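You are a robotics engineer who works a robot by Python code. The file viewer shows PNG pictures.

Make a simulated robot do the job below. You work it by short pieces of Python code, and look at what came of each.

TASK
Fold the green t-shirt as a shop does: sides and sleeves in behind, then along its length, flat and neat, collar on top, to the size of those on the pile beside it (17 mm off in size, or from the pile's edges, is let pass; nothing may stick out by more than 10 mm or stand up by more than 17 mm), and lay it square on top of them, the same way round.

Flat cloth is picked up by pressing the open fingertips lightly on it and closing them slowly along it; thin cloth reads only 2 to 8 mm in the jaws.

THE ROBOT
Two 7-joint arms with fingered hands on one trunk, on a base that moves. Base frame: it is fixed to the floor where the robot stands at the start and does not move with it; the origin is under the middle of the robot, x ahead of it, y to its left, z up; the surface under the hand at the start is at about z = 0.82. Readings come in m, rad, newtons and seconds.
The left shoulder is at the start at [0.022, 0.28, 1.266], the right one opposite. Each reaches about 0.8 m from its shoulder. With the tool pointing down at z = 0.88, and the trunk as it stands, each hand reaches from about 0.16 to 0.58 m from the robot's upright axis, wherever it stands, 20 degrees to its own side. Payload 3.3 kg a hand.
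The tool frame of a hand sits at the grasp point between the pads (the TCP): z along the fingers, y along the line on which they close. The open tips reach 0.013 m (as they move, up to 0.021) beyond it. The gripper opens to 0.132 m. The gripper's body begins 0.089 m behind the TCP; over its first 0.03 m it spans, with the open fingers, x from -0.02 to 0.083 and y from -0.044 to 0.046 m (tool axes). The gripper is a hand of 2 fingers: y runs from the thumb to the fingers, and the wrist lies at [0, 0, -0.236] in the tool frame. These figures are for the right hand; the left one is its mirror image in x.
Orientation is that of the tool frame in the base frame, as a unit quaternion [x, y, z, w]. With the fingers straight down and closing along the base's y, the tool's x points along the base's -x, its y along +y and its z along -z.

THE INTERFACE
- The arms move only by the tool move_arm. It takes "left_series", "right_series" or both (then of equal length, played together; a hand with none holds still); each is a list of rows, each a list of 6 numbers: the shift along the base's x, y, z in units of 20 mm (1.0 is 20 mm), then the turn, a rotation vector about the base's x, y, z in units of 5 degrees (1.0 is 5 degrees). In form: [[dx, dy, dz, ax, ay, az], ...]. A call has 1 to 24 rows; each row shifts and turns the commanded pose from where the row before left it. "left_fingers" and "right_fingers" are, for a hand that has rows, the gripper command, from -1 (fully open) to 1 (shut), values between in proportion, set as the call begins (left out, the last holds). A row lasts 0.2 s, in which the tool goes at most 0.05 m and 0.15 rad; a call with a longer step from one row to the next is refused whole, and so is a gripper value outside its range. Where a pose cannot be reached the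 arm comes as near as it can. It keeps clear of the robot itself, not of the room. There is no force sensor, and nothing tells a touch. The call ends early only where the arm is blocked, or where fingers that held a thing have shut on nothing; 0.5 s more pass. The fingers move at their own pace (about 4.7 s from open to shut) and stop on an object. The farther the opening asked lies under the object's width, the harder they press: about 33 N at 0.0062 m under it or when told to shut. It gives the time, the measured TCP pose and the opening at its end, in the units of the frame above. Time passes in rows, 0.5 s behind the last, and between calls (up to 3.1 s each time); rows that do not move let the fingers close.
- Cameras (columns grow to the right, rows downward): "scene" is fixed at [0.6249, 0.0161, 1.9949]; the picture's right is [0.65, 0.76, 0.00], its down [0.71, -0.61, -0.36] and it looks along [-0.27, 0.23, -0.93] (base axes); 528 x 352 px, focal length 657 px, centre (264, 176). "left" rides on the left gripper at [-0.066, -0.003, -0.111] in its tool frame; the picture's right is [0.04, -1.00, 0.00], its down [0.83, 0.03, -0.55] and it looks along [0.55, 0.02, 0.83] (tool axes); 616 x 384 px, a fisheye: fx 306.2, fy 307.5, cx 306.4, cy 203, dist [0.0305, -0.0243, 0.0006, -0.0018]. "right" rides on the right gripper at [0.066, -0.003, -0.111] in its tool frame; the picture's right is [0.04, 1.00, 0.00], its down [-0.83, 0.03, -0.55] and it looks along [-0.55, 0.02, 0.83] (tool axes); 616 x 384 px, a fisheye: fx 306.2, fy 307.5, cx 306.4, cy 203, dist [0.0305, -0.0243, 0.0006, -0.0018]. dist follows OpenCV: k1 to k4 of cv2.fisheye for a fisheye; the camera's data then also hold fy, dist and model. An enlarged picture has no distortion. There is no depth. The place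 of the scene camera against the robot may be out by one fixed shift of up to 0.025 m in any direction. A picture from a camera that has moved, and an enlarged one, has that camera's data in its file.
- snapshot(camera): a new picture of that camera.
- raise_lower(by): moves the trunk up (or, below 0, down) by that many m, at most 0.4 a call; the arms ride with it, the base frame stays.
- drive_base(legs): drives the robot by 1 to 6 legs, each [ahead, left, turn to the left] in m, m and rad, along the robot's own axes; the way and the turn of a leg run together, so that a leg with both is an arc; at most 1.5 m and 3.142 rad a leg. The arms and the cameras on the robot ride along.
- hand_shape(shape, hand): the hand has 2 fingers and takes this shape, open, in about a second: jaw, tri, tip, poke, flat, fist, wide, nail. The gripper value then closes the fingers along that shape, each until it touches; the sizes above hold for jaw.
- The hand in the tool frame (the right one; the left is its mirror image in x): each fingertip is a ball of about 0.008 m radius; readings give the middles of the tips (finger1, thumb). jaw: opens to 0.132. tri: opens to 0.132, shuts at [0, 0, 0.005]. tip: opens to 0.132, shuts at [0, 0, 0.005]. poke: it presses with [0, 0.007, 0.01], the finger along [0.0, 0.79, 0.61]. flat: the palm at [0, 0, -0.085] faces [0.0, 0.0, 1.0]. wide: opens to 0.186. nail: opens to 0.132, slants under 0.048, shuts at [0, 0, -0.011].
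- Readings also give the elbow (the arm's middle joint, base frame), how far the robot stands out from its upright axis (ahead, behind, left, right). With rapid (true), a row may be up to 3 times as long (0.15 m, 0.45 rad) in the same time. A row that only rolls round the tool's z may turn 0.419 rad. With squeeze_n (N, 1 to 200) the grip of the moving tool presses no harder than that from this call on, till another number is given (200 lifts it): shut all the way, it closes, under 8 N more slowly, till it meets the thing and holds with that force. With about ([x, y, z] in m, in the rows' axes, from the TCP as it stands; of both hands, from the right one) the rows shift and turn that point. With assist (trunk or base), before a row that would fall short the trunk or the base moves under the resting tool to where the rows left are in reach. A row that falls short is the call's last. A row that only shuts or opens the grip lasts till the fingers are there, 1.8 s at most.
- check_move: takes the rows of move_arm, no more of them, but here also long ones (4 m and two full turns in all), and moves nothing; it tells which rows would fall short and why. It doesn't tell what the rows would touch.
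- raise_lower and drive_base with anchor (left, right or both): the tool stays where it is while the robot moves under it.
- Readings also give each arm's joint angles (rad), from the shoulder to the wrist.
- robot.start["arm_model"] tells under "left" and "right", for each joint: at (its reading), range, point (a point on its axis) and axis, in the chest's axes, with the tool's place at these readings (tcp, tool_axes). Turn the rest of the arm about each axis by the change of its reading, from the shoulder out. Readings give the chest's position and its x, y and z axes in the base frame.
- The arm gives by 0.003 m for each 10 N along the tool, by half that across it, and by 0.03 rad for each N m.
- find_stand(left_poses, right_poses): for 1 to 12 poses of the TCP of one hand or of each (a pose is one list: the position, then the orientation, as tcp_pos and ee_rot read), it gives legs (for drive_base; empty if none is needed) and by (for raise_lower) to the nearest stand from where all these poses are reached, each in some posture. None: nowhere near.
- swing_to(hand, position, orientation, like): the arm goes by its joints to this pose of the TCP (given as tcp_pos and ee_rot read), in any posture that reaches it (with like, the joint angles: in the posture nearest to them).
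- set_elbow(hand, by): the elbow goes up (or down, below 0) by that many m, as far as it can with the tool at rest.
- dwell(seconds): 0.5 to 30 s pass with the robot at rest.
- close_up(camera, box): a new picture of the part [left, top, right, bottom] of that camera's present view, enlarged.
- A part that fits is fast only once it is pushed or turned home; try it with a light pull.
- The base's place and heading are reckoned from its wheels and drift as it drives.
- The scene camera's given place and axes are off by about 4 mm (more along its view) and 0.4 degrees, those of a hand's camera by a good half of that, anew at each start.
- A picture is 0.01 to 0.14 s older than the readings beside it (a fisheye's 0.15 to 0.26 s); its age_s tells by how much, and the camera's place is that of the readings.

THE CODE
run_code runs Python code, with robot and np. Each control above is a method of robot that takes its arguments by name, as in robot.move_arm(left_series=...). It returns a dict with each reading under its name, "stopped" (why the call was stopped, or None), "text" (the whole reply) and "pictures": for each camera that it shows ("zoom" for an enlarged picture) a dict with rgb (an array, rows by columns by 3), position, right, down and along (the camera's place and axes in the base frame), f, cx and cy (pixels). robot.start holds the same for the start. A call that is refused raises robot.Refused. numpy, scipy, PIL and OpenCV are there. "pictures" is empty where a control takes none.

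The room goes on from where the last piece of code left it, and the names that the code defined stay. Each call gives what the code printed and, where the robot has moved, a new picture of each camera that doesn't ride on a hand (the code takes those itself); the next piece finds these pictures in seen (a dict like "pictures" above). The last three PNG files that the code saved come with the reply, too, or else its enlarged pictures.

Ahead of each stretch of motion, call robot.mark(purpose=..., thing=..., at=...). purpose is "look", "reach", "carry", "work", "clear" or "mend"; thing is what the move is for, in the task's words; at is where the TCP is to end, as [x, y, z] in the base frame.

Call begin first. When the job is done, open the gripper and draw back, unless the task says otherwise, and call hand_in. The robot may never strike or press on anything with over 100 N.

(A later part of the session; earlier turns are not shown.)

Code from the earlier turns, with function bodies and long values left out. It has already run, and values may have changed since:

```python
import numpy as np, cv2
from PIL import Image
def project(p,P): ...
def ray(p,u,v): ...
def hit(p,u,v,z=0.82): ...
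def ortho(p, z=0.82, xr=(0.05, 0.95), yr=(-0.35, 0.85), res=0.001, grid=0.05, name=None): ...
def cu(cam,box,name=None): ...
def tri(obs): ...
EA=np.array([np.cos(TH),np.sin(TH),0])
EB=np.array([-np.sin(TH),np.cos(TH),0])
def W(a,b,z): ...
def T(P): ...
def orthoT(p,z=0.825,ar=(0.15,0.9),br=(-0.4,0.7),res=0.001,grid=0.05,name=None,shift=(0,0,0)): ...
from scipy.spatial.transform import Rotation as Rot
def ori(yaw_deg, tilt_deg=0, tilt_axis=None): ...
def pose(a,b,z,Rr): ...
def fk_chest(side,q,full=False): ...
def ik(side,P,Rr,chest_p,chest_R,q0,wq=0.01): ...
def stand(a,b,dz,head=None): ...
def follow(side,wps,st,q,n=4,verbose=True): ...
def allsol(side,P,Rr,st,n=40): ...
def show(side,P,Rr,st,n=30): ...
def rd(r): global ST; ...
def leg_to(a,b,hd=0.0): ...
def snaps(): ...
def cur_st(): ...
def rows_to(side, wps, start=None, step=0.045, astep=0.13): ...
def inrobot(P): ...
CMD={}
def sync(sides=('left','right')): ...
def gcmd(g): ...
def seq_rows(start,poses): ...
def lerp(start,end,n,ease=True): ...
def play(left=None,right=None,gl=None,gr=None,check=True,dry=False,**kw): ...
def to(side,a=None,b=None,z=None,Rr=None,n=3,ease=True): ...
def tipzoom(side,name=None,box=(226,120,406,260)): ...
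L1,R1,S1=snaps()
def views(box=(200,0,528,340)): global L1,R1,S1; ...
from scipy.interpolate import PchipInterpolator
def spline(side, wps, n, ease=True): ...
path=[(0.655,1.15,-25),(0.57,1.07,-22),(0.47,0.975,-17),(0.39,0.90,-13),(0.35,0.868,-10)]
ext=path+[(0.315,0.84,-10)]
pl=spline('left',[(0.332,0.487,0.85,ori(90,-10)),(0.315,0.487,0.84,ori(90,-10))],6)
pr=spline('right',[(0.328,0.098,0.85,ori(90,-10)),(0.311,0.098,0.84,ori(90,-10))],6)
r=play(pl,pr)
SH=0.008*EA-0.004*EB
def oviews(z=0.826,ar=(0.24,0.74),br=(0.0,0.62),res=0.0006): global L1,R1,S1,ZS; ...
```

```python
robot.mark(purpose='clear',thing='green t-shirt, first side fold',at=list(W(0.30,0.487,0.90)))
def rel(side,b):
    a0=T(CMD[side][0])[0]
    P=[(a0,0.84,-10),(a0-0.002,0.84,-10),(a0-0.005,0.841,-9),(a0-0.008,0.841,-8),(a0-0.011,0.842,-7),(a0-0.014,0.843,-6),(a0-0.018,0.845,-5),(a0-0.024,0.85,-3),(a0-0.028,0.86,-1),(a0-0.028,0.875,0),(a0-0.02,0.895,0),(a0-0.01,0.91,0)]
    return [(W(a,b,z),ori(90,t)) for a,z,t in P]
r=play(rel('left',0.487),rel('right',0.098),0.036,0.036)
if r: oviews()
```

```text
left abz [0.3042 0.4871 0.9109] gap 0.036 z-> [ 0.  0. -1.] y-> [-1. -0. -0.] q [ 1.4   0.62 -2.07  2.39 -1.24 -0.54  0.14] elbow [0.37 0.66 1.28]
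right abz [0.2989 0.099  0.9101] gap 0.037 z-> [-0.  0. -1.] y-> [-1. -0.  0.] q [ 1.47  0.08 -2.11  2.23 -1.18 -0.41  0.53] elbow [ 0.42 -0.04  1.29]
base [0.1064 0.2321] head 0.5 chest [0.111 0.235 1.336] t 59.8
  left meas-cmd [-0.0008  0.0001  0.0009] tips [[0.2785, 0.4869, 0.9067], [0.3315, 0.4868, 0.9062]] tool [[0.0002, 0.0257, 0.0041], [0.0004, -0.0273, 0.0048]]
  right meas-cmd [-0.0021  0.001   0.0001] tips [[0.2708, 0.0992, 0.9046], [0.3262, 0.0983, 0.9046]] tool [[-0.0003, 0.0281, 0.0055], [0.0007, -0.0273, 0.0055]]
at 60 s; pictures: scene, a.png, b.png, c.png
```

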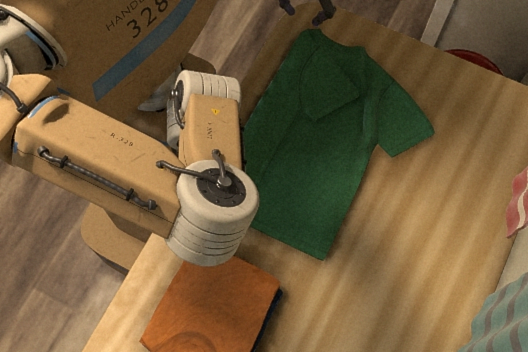

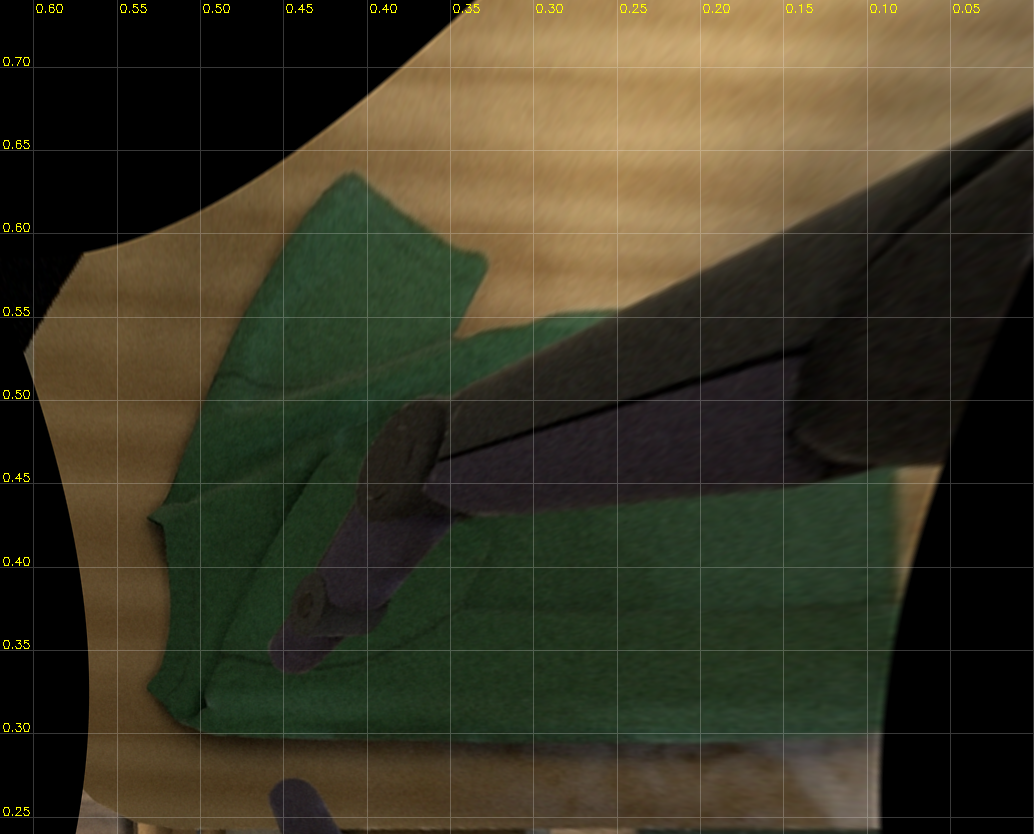

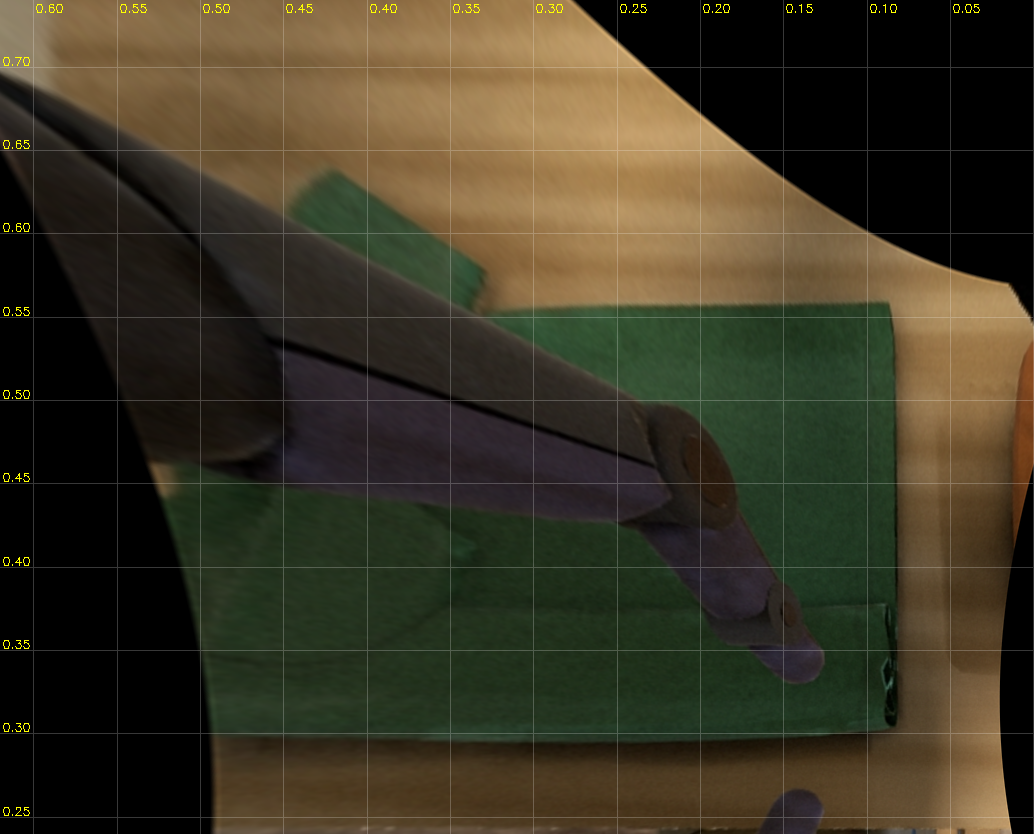

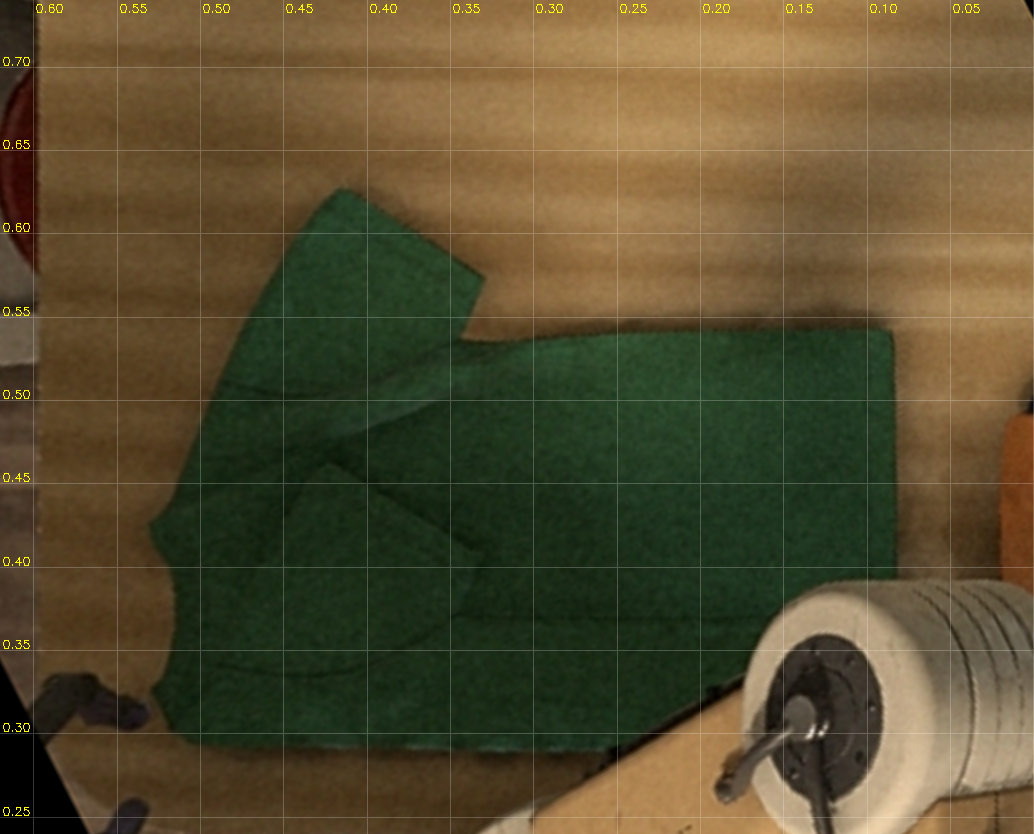

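```python
robot.mark(purpose='reach',thing='green t-shirt, second sleeve and hem corner',at=list(W(0.60,0.41,0.84)))
pl=spline('left',[(0.45,0.45,0.925,ori(135,-8)),(0.595,0.41,0.885,ori(180,-15))],14)
pr=spline('right',[(0.42,0.105,0.92,ori(45,0)),(0.525,0.115,0.885,ori(0,0))],14)
r=play(pl,pr,0.032,0.032)
if r:
    oviews()
    cu('right',[150,60,460,370],'c.png')
```

```text
left abz [0.5934 0.4104 0.8853] gap 0.0322 z-> [ 0.26 -0.   -0.97] y-> [ 0. -1.  0.] q [ 1.32  0.26 -1.8   1.21 -1.04 -0.34  0.91] elbow [0.4  0.56 1.26]
right abz [0.5247 0.1163 0.8852] gap 0.0326 z-> [-0.  0. -1.] y-> [0. 1. 0.] q [ 1.39  0.05 -1.94  1.12 -1.16 -0.    1.1 ] elbow [ 0.41 -0.03  1.27]
base [0.1064 0.2321] head 0.5 chest [0.113 0.234 1.336] t 63.7
  left meas-cmd [-0.0016  0.0004  0.0003] tips [[0.5949, 0.3861, 0.8808], [0.5938, 0.4359, 0.8808]] tool [[0.0002, 0.0243, 0.0048], [-0.0007, -0.0255, 0.0044]]
  right meas-cmd [-0.0003  0.0013  0.0002] tips [[0.5243, 0.14, 0.8799], [0.5243, 0.0915, 0.8807]] tool [[0.0004, 0.0237, 0.0054], [0.0003, -0.0248, 0.0044]]
at 64 s; pictures: scene, a.png, b.png, c.png
```

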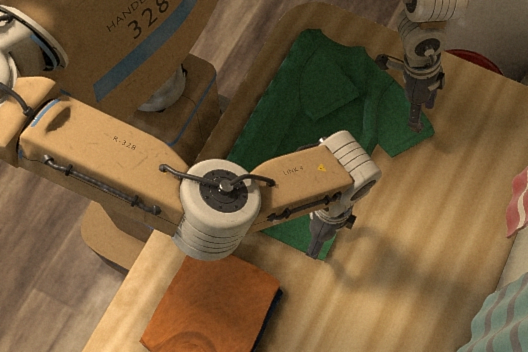

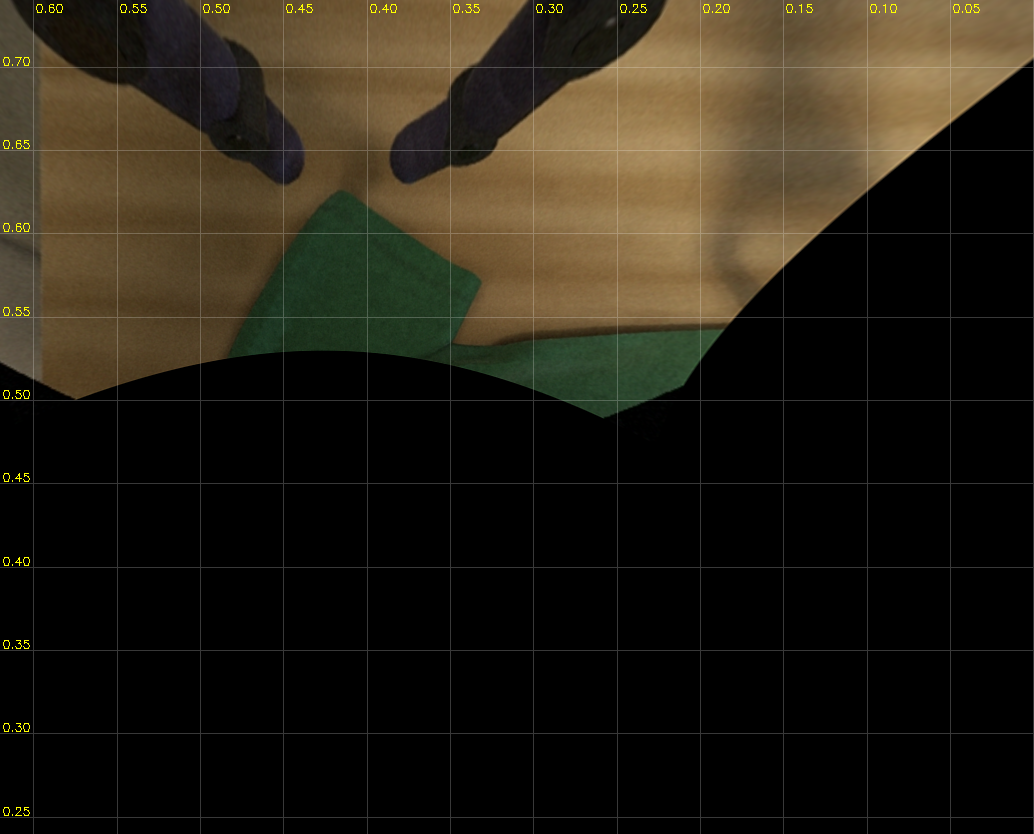

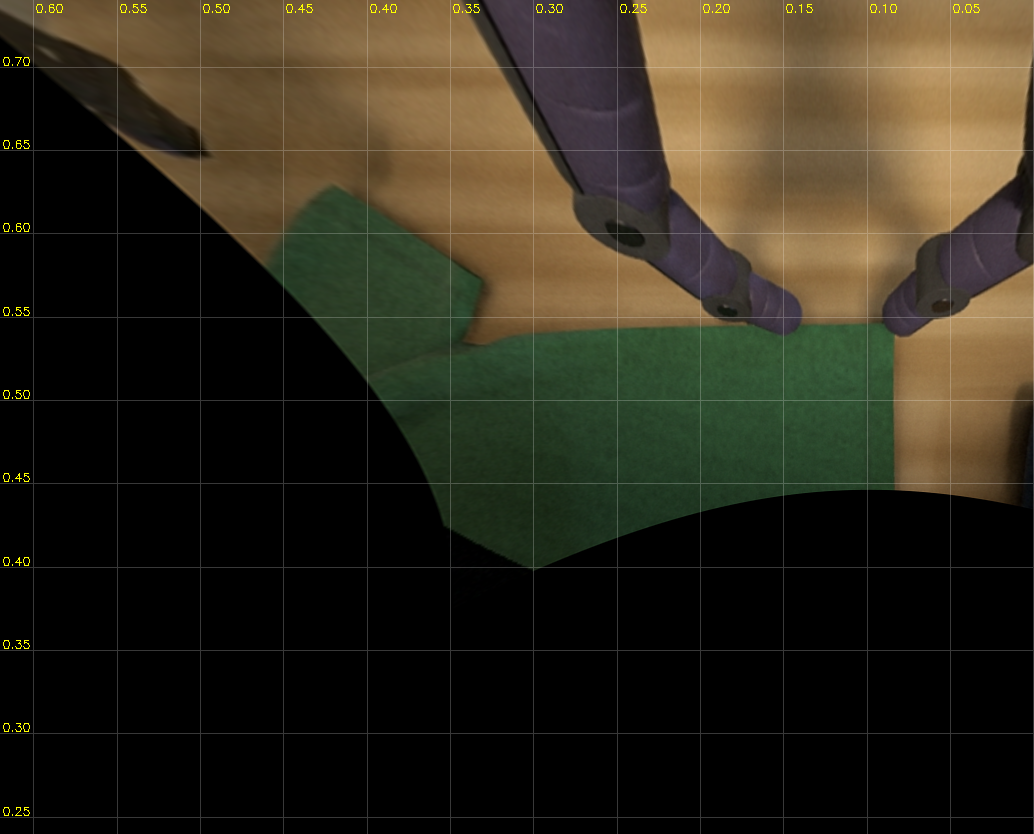

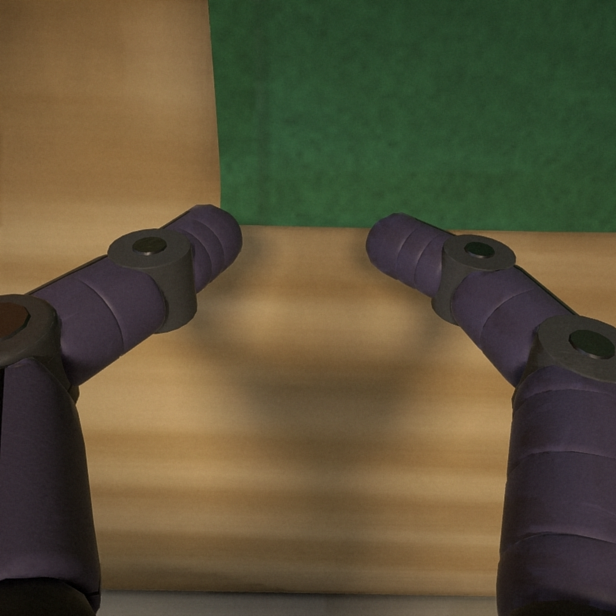

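```python
robot.mark(purpose='reach',thing='green t-shirt, second sleeve and hem corner',at=list(W(0.597,0.412,0.833)))
r=play(to('left',a=0.597,b=0.412,z=0.8325,n=6),to('right',a=0.529,b=0.116,z=0.8325,n=6))
robot.mark(purpose='work',thing='green t-shirt, pinch second sleeve and hem corner',at=list(W(0.597,0.412,0.833)))
pr=to('right',b=0.129,n=6,ease=False); pr+= [pr[-1]]*2
r=play([CMD['left']]*8,pr,0.0,0.0)
tipzoom('left','a.png',(156,40,456,340));tipzoom('right','b.png',(156,40,456,340));
```

```text
left abz [0.5953 0.4122 0.8351] gap 0.0324 z-> [ 0.26 -0.   -0.96] y-> [ 0. -1.  0.] q [ 1.22  0.2  -1.85  1.01 -0.9  -0.31  0.79] elbow [0.4  0.55 1.23]
right abz [0.5289 0.1173 0.8356] gap 0.0341 z-> [-0.  0. -1.] y-> [0. 1. 0.] q [ 1.28 -0.04 -2.01  0.86 -1.06  0.04  0.98] elbow [ 0.4  -0.01  1.24]
base [0.1064 0.2321] head 0.5 chest [0.111 0.234 1.336] t 65.3
  left meas-cmd [-0.0017  0.0002  0.0026] tips [[0.5968, 0.3895, 0.8302], [0.5957, 0.4377, 0.8306]] tool [[0.0, 0.0227, 0.0052], [-0.0007, -0.0255, 0.0044]]
  right meas-cmd [-0.0001  0.0013  0.0031] tips [[0.5288, 0.1402, 0.8308], [0.529, 0.0919, 0.8311]] tool [[0.0001, 0.0229, 0.0048], [-0.0002, -0.0254, 0.0045]]
left abz [0.5958 0.413  0.8345] gap 0.0041 z-> [ 0.26 -0.   -0.97] y-> [ 0. -1.  0.] q [ 1.22  0.2  -1.85  1.01 -0.9  -0.31  0.79] elbow [0.4  0.55 1.23]
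right abz [0.53   0.1303 0.835 ] gap 0.0055 z-> [ 0.  0. -1.] y-> [0. 1. 0.] q [ 1.27 -0.1  -2.02  0.79 -1.06  0.05  0.98] elbow [0.4  0.01 1.24]
base [0.1064 0.2321] head 0.5 chest [0.111 0.234 1.336] t 67.3
  left meas-cmd [-0.0012  0.001   0.002 ] tips [[0.5973, 0.3989, 0.831], [0.5962, 0.4148, 0.8307]] tool [[0.0005, 0.0141, 0.0038], [-0.0006, -0.0018, 0.0038]]
  right meas-cmd [0.001  0.0013 0.0025] tips [[0.5306, 0.1339, 0.8312], [0.5303, 0.1179, 0.8316]] tool [[-0.0006, 0.0036, 0.0038], [-0.0003, -0.0124, 0.0034]]
at 68 s; pictures: scene, a.png, b.png
```

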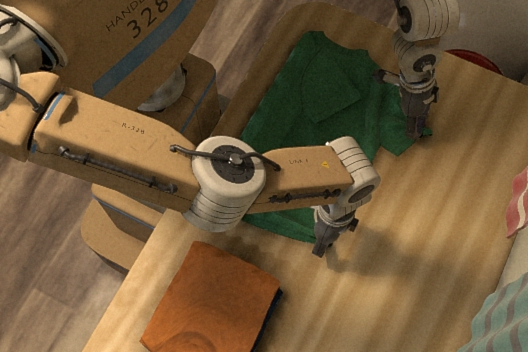

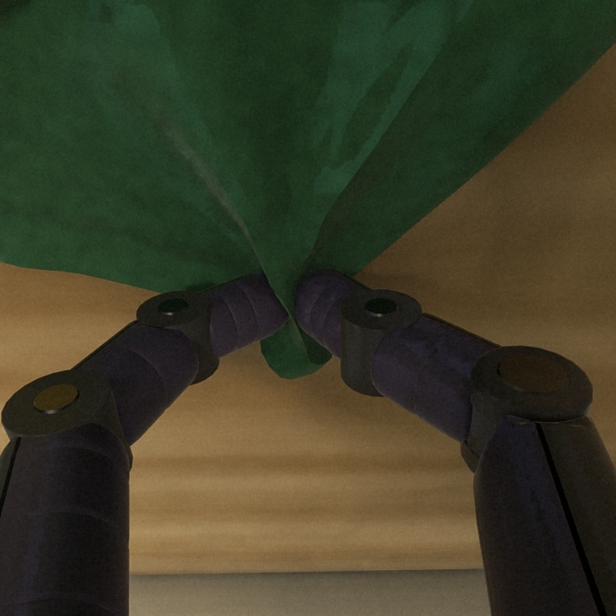

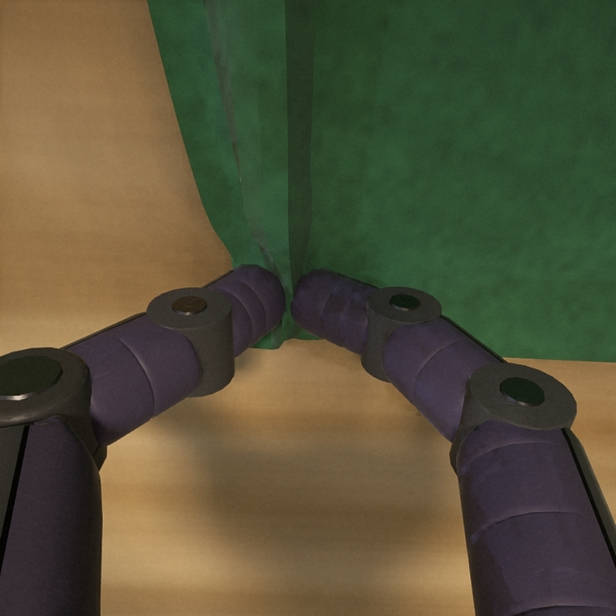

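```python
AF=0.473
def arc(r_,b,z0,t0,t1,n,yaw,tl0,tl1,k=0.95,af=None):
    af=AF if af is None else af; out=[]
    for i in range(1,n+1):
        s=i/n; th=np.radians(t0+(t1-t0)*s)
        out.append((W(af+r_*np.cos(th),b,z0+k*r_*np.sin(th)),ori(yaw,tl0+(tl1-tl0)*s)))
    return out
robot.mark(purpose='work',thing='green t-shirt, fold second side and sleeve in',at=list(W(0.35,0.412,0.845)))
r=play(arc(0.124,0.412,0.835,0,100,12,180,-15,-15),arc(0.056,0.129,0.835,0,100,12,0,0,-12,k=1.0))
if r: views((200,10,470,300))
```

```text
left abz [0.4496 0.4127 0.9516] gap 0.0041 z-> [ 0.26 -0.   -0.97] y-> [ 0. -1.  0.] q [ 1.59  0.36 -2.01  2.1  -1.22 -0.46  1.72] elbow [0.41 0.59 1.33]
right abz [0.463  0.1296 0.8906] gap 0.0055 z-> [ 0.2   0.   -0.98] y-> [0. 1. 0.] q [ 1.38  0.12 -1.94  1.68 -1.19 -0.44  1.55] elbow [ 0.41 -0.05  1.27]
base [0.1064 0.2321] head 0.5 chest [0.112 0.234 1.335] t 70.4
  left meas-cmd [-0.0019  0.0007  0.0006] tips [[0.4511, 0.3999, 0.9479], [0.451, 0.415, 0.9479]] tool [[0.0004, 0.0127, 0.004], [0.0004, -0.0024, 0.0039]]
  right meas-cmd [-0.0003  0.0006  0.0005] tips [[0.4644, 0.1332, 0.887], [0.464, 0.1172, 0.8873]] tool [[-0.0006, 0.0036, 0.0038], [-0.0003, -0.0124, 0.0034]]
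at 71 s; pictures: scene, a.png, b.png, c.png
```

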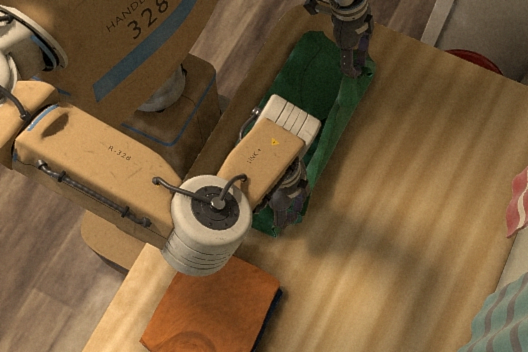

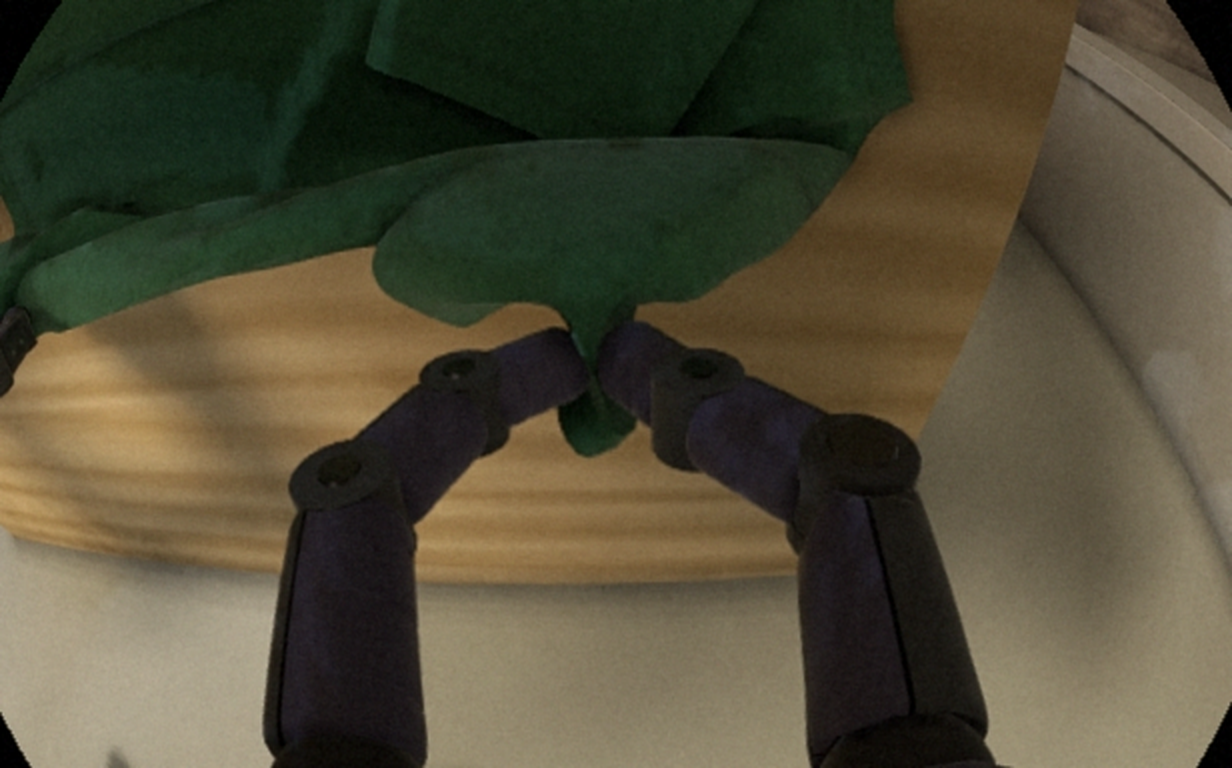

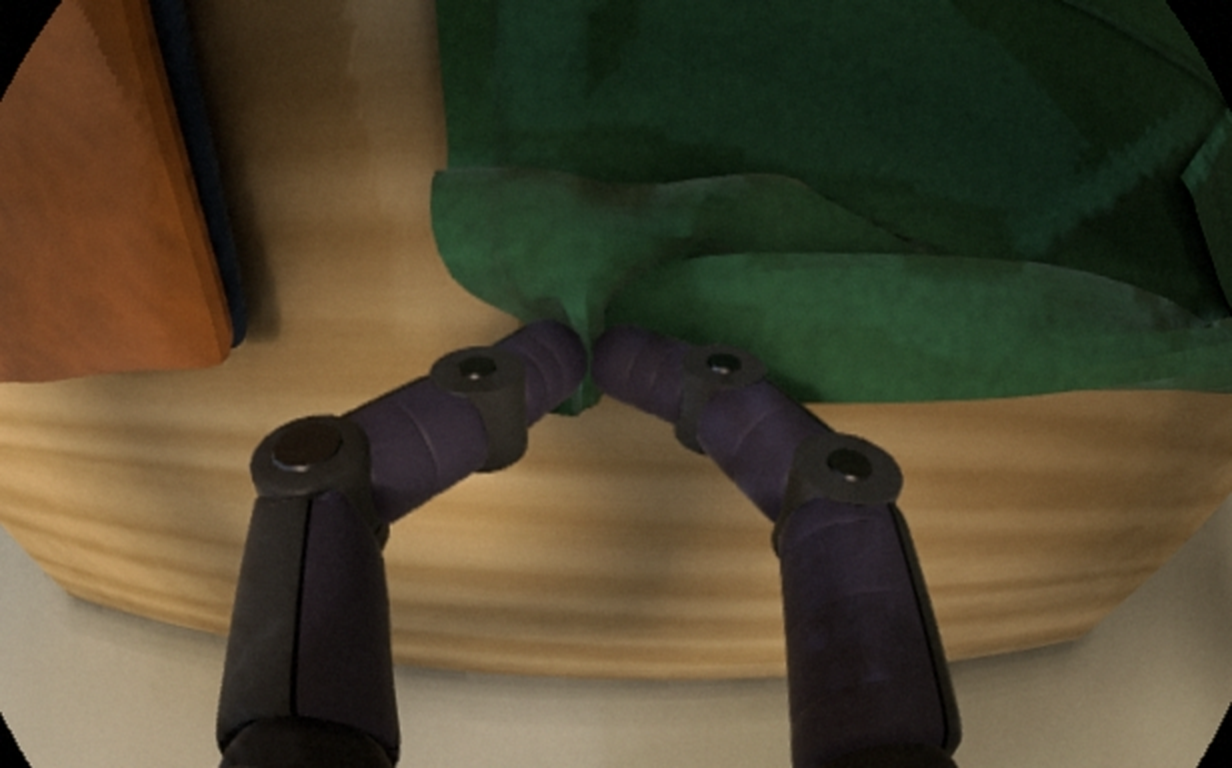

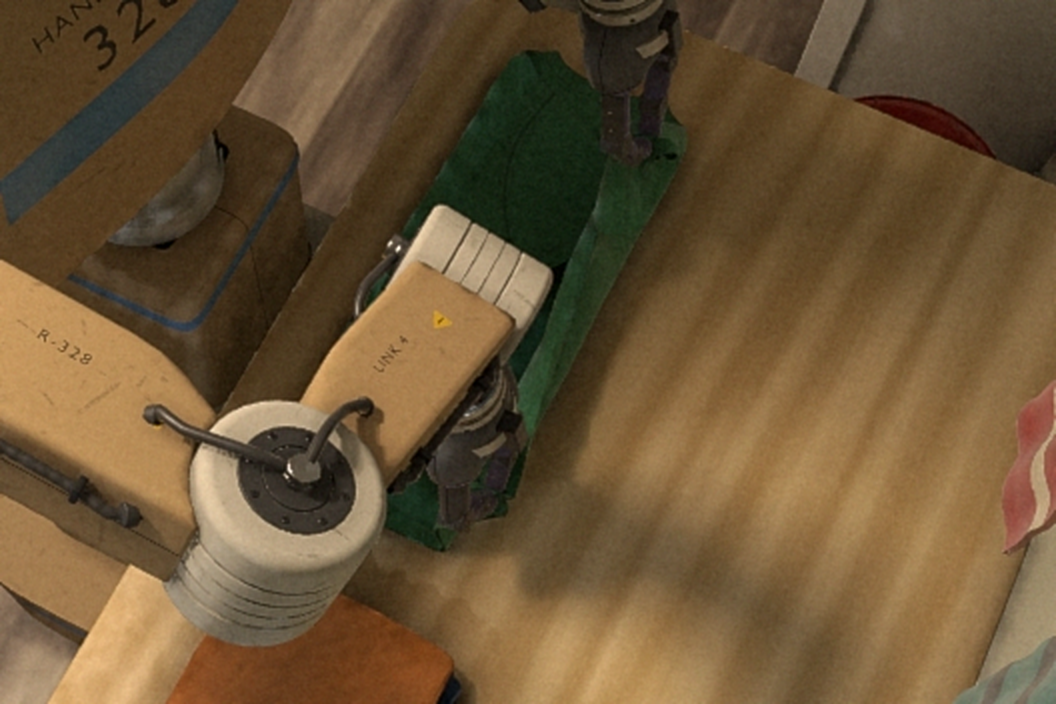

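```python
pl=spline('left',[(0.415,0.412,0.925,ori(180,-22)),(0.392,0.412,0.885,ori(180,-28))],8)
pr=spline('right',[(0.452,0.129,0.884,ori(0,-22)),(0.44,0.129,0.872,ori(0,-32))],8)
r=play(pl,pr)
if r:
    views((200,10,470,300))
    orthoT(cu('scene',[220,10,440,270]),z=0.83,ar=(0.24,0.64),br=(0.0,0.62),res=0.0006,name='c.png',shift=SH)
```

```text
left abz [0.391  0.4131 0.885 ] gap 0.0041 z-> [ 0.47 -0.   -0.88] y-> [ 0. -1.  0.] q [ 1.39 -0.01 -2.39  2.17 -1.36 -0.99  2.37] elbow [0.41 0.49 1.26]
right abz [0.4395 0.1304 0.8718] gap 0.0055 z-> [ 0.53  0.   -0.85] y-> [-0.  1.  0.] q [ 1.28 -0.07 -2.19  1.83 -1.34 -0.96  2.07] elbow [ 0.4  -0.    1.24]
base [0.1064 0.2321] head 0.5 chest [0.111 0.234 1.335] t 73.1
  left meas-cmd [-0.001   0.0011  0.    ] tips [[0.3932, 0.4004, 0.8817], [0.3932, 0.4155, 0.8817]] tool [[0.0004, 0.0127, 0.004], [0.0004, -0.0024, 0.0039]]
  right meas-cmd [-0.0005  0.0014 -0.0002] tips [[0.4421, 0.134, 0.8689], [0.4416, 0.118, 0.8691]] tool [[-0.0006, 0.0036, 0.0038], [-0.0003, -0.0124, 0.0034]]
at 74 s; pictures: scene, a.png, b.png, c.png
```

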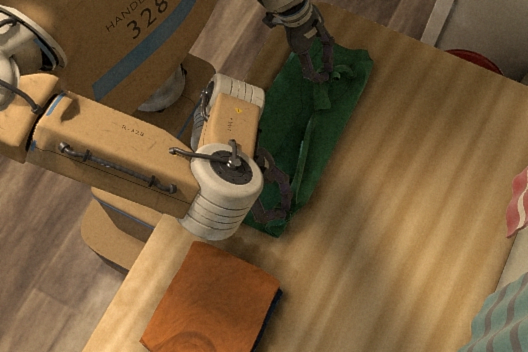

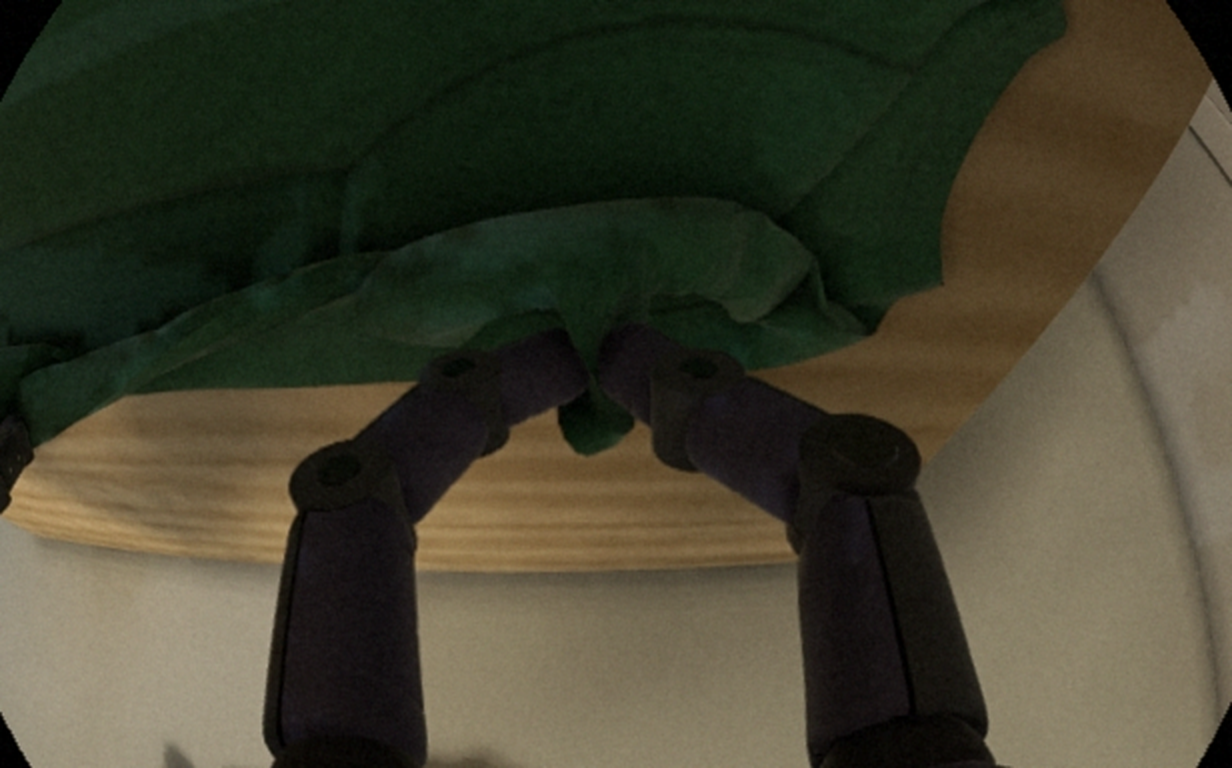

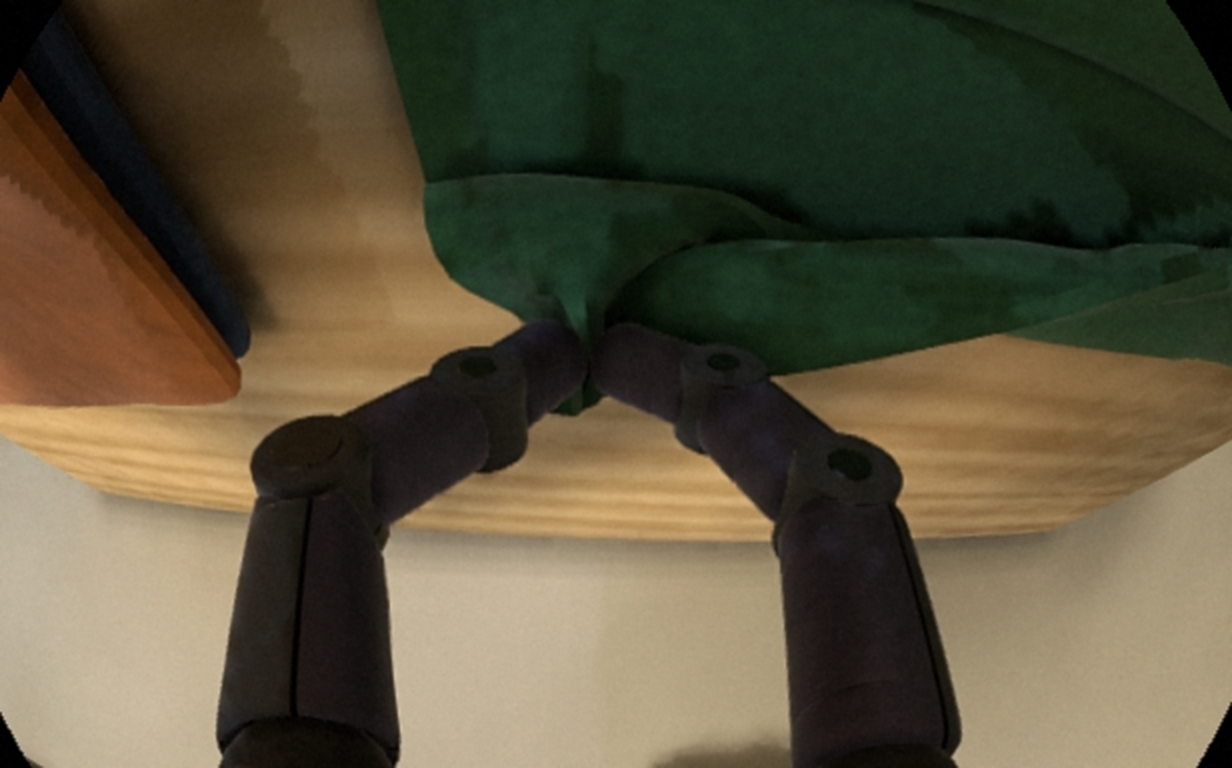

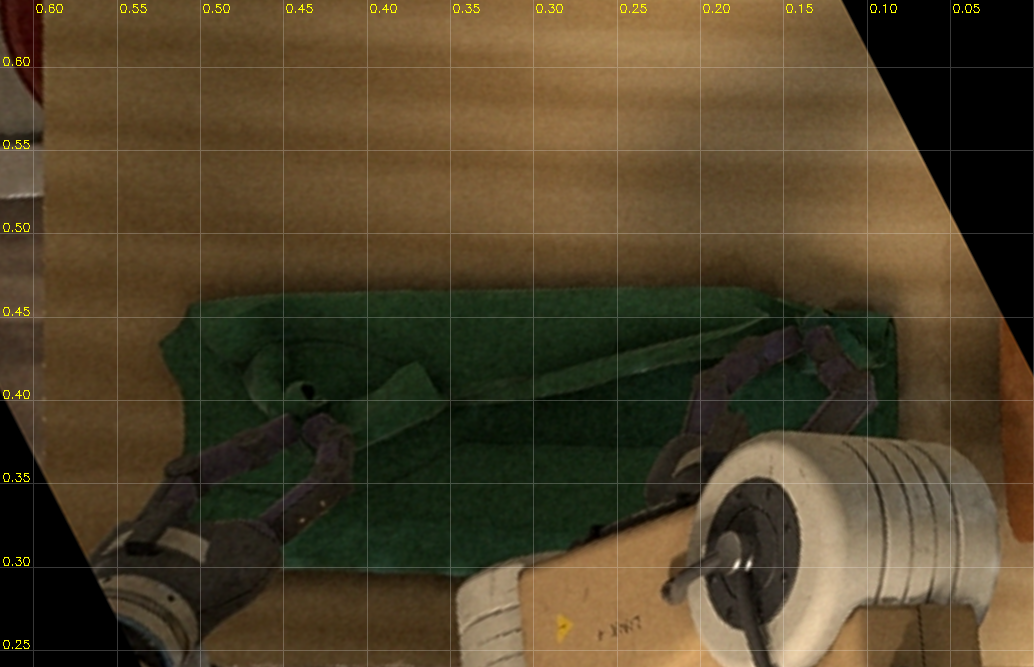

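```python
robot.mark(purpose='clear',thing='green t-shirt, second sleeve',at=list(W(0.33,0.412,0.93)))
P=[(0.393,0.88,-28),(0.393,0.876,-28),(0.391,0.873,-28),(0.386,0.872,-27),(0.378,0.872,-25),(0.368,0.873,-22),(0.356,0.876,-18),(0.344,0.882,-14),(0.333,0.892,-9),(0.325,0.906,-4),(0.322,0.92,0),(0.322,0.93,0)]
r=play([(W(a,0.412,z),ori(180,t)) for a,z,t in P],None,gl=0.06)
def sv(name='c.png',z=0.83,ar=(0.24,0.64),br=(0.0,0.62),box=(220,10,440,270),gam=0.75):
    q=cu('scene',list(box)); q=dict(q); q['rgb']=(255*(q['rgb']/255.)**gam).astype(np.uint8)
    orthoT(q,z=z,ar=ar,br=br,res=0.0006,name=name,shift=SH); return q
def hv(side,name,gam=0.7):
    q=robot.snapshot(camera=side)['pictures'][side]
    Image.fromarray((255*(q['rgb']/255.)**gam).astype(np.uint8)).resize((1232,768),Image.LANCZOS).save(name); return q
if r:
    L1=hv('left','a.png');R1=hv('right','b.png'); sv()
```

```text
left abz [0.3205 0.4124 0.9304] gap 0.06 z-> [-0. -0. -1.] y-> [-0. -1.  0.] q [ 1.59  0.25 -2.14  2.32 -1.12 -0.36  1.97] elbow [0.41 0.57 1.32]
right abz [0.4396 0.1307 0.8718] gap 0.0055 z-> [ 0.53 -0.   -0.85] y-> [-0.  1. -0.] q [ 1.28 -0.07 -2.19  1.83 -1.35 -0.95  2.08] elbow [ 0.4  -0.    1.24]
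base [0.1064 0.2321] head 0.5 chest [0.111 0.234 1.334] t 76.9
  left meas-cmd [-0.0015  0.0004  0.0004] tips [[0.3202, 0.3742, 0.9259], [0.3211, 0.4516, 0.9254]] tool [[-0.0002, 0.0382, 0.0046], [0.0006, -0.0392, 0.0049]]
at 77 s; pictures: scene, a.png, b.png, c.png
```

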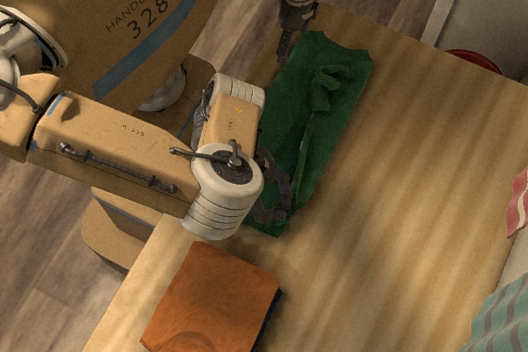

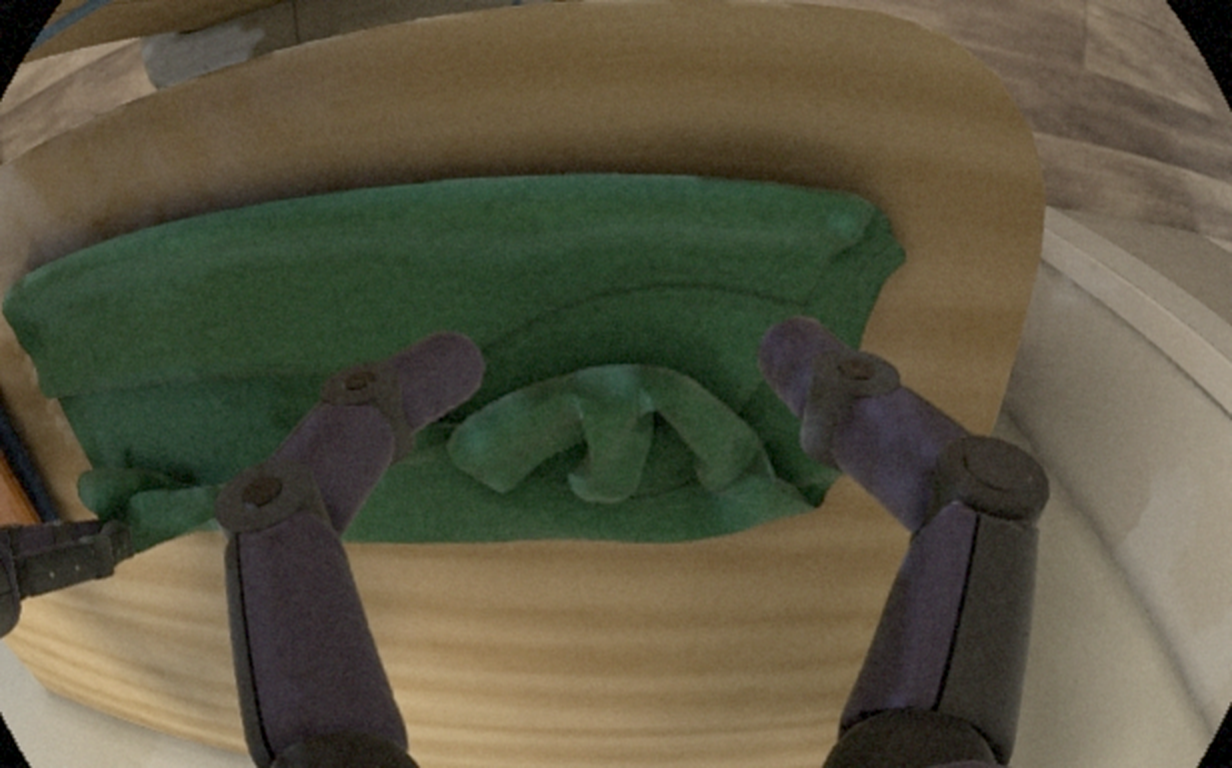

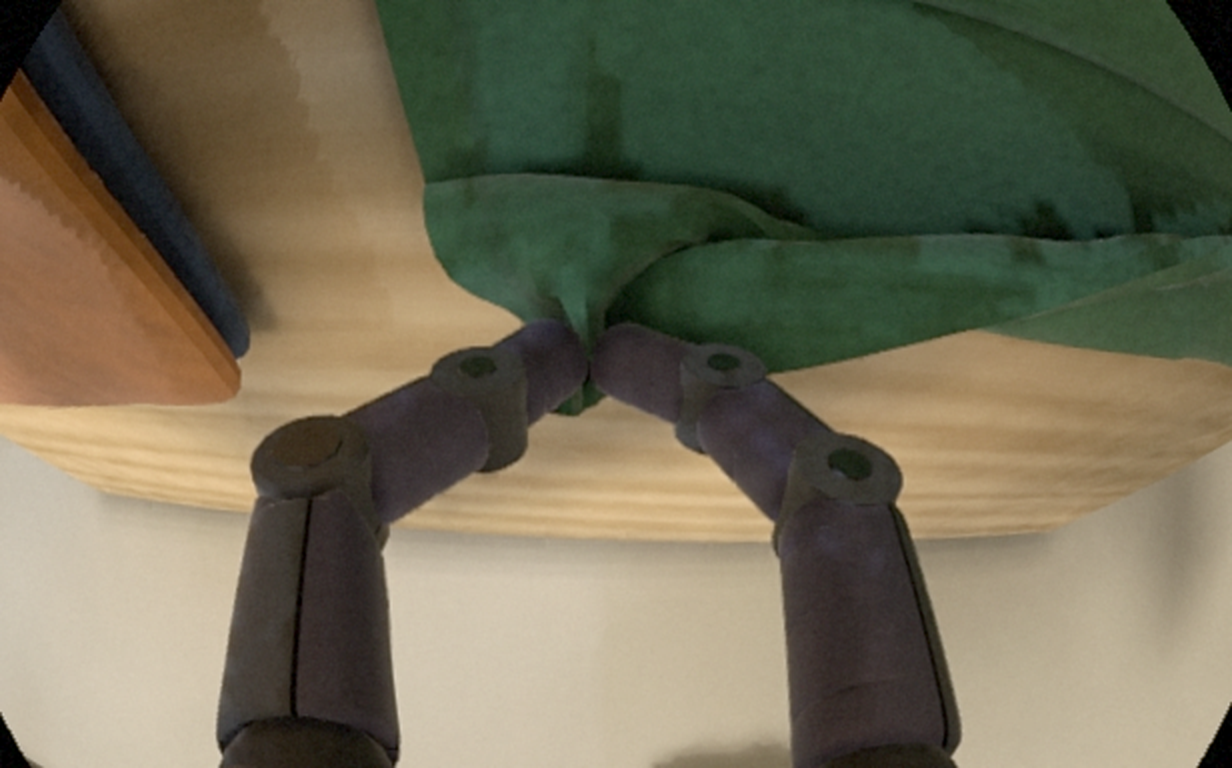

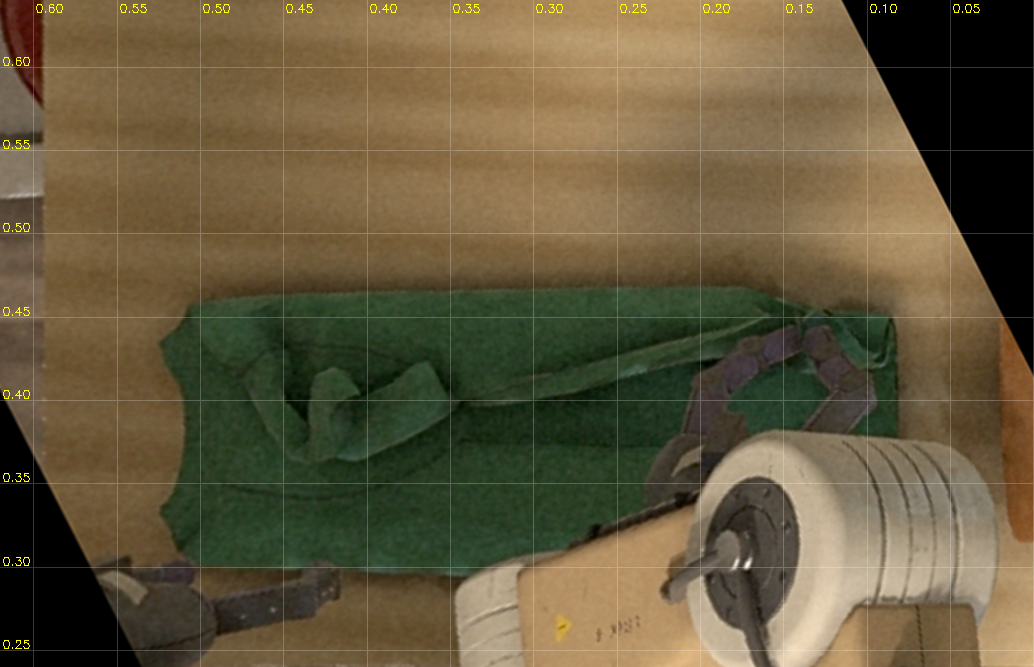

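```python
robot.mark(purpose='clear',thing='green t-shirt, hem corner',at=list(W(0.43,0.115,0.93)))
P=[(0.442,0.129,0.871,-32),(0.443,0.127,0.870,-32),(0.444,0.125,0.870,-32),(0.444,0.123,0.870,-32),(0.444,0.121,0.871,-31),(0.443,0.12,0.876,-28),(0.44,0.12,0.888,-22),(0.436,0.12,0.903,-15),(0.432,0.12,0.918,-8),(0.43,0.12,0.928,-2)]
r=play(None,[(W(a,b,z),ori(0,t)) for a,b,z,t in P],gr=0.06)
if r:
    L1=hv('left','a.png');R1=hv('right','b.png'); ZS=sv()
```

```text
left abz [0.3207 0.4122 0.9302] gap 0.06 z-> [-0. -0. -1.] y-> [-0. -1.  0.] q [ 1.59  0.25 -2.14  2.32 -1.12 -0.37  1.97] elbow [0.41 0.57 1.32]
right abz [0.4298 0.1211 0.9285] gap 0.0602 z-> [ 0.03 -0.   -1.  ] y-> [-0.  1. -0.] q [ 1.52  0.15 -1.94  1.79 -1.22 -0.18  1.63] elbow [ 0.42 -0.06  1.31]
base [0.1064 0.2321] head 0.5 chest [0.112 0.234 1.336] t 79.3
  right meas-cmd [-0.0002  0.0011  0.0005] tips [[0.4294, 0.1596, 0.9241], [0.4301, 0.0823, 0.9231]] tool [[0.0005, 0.0385, 0.0044], [-0.0001, -0.0388, 0.0054]]
at 79 s; pictures: scene, a.png, b.png, c.png
```

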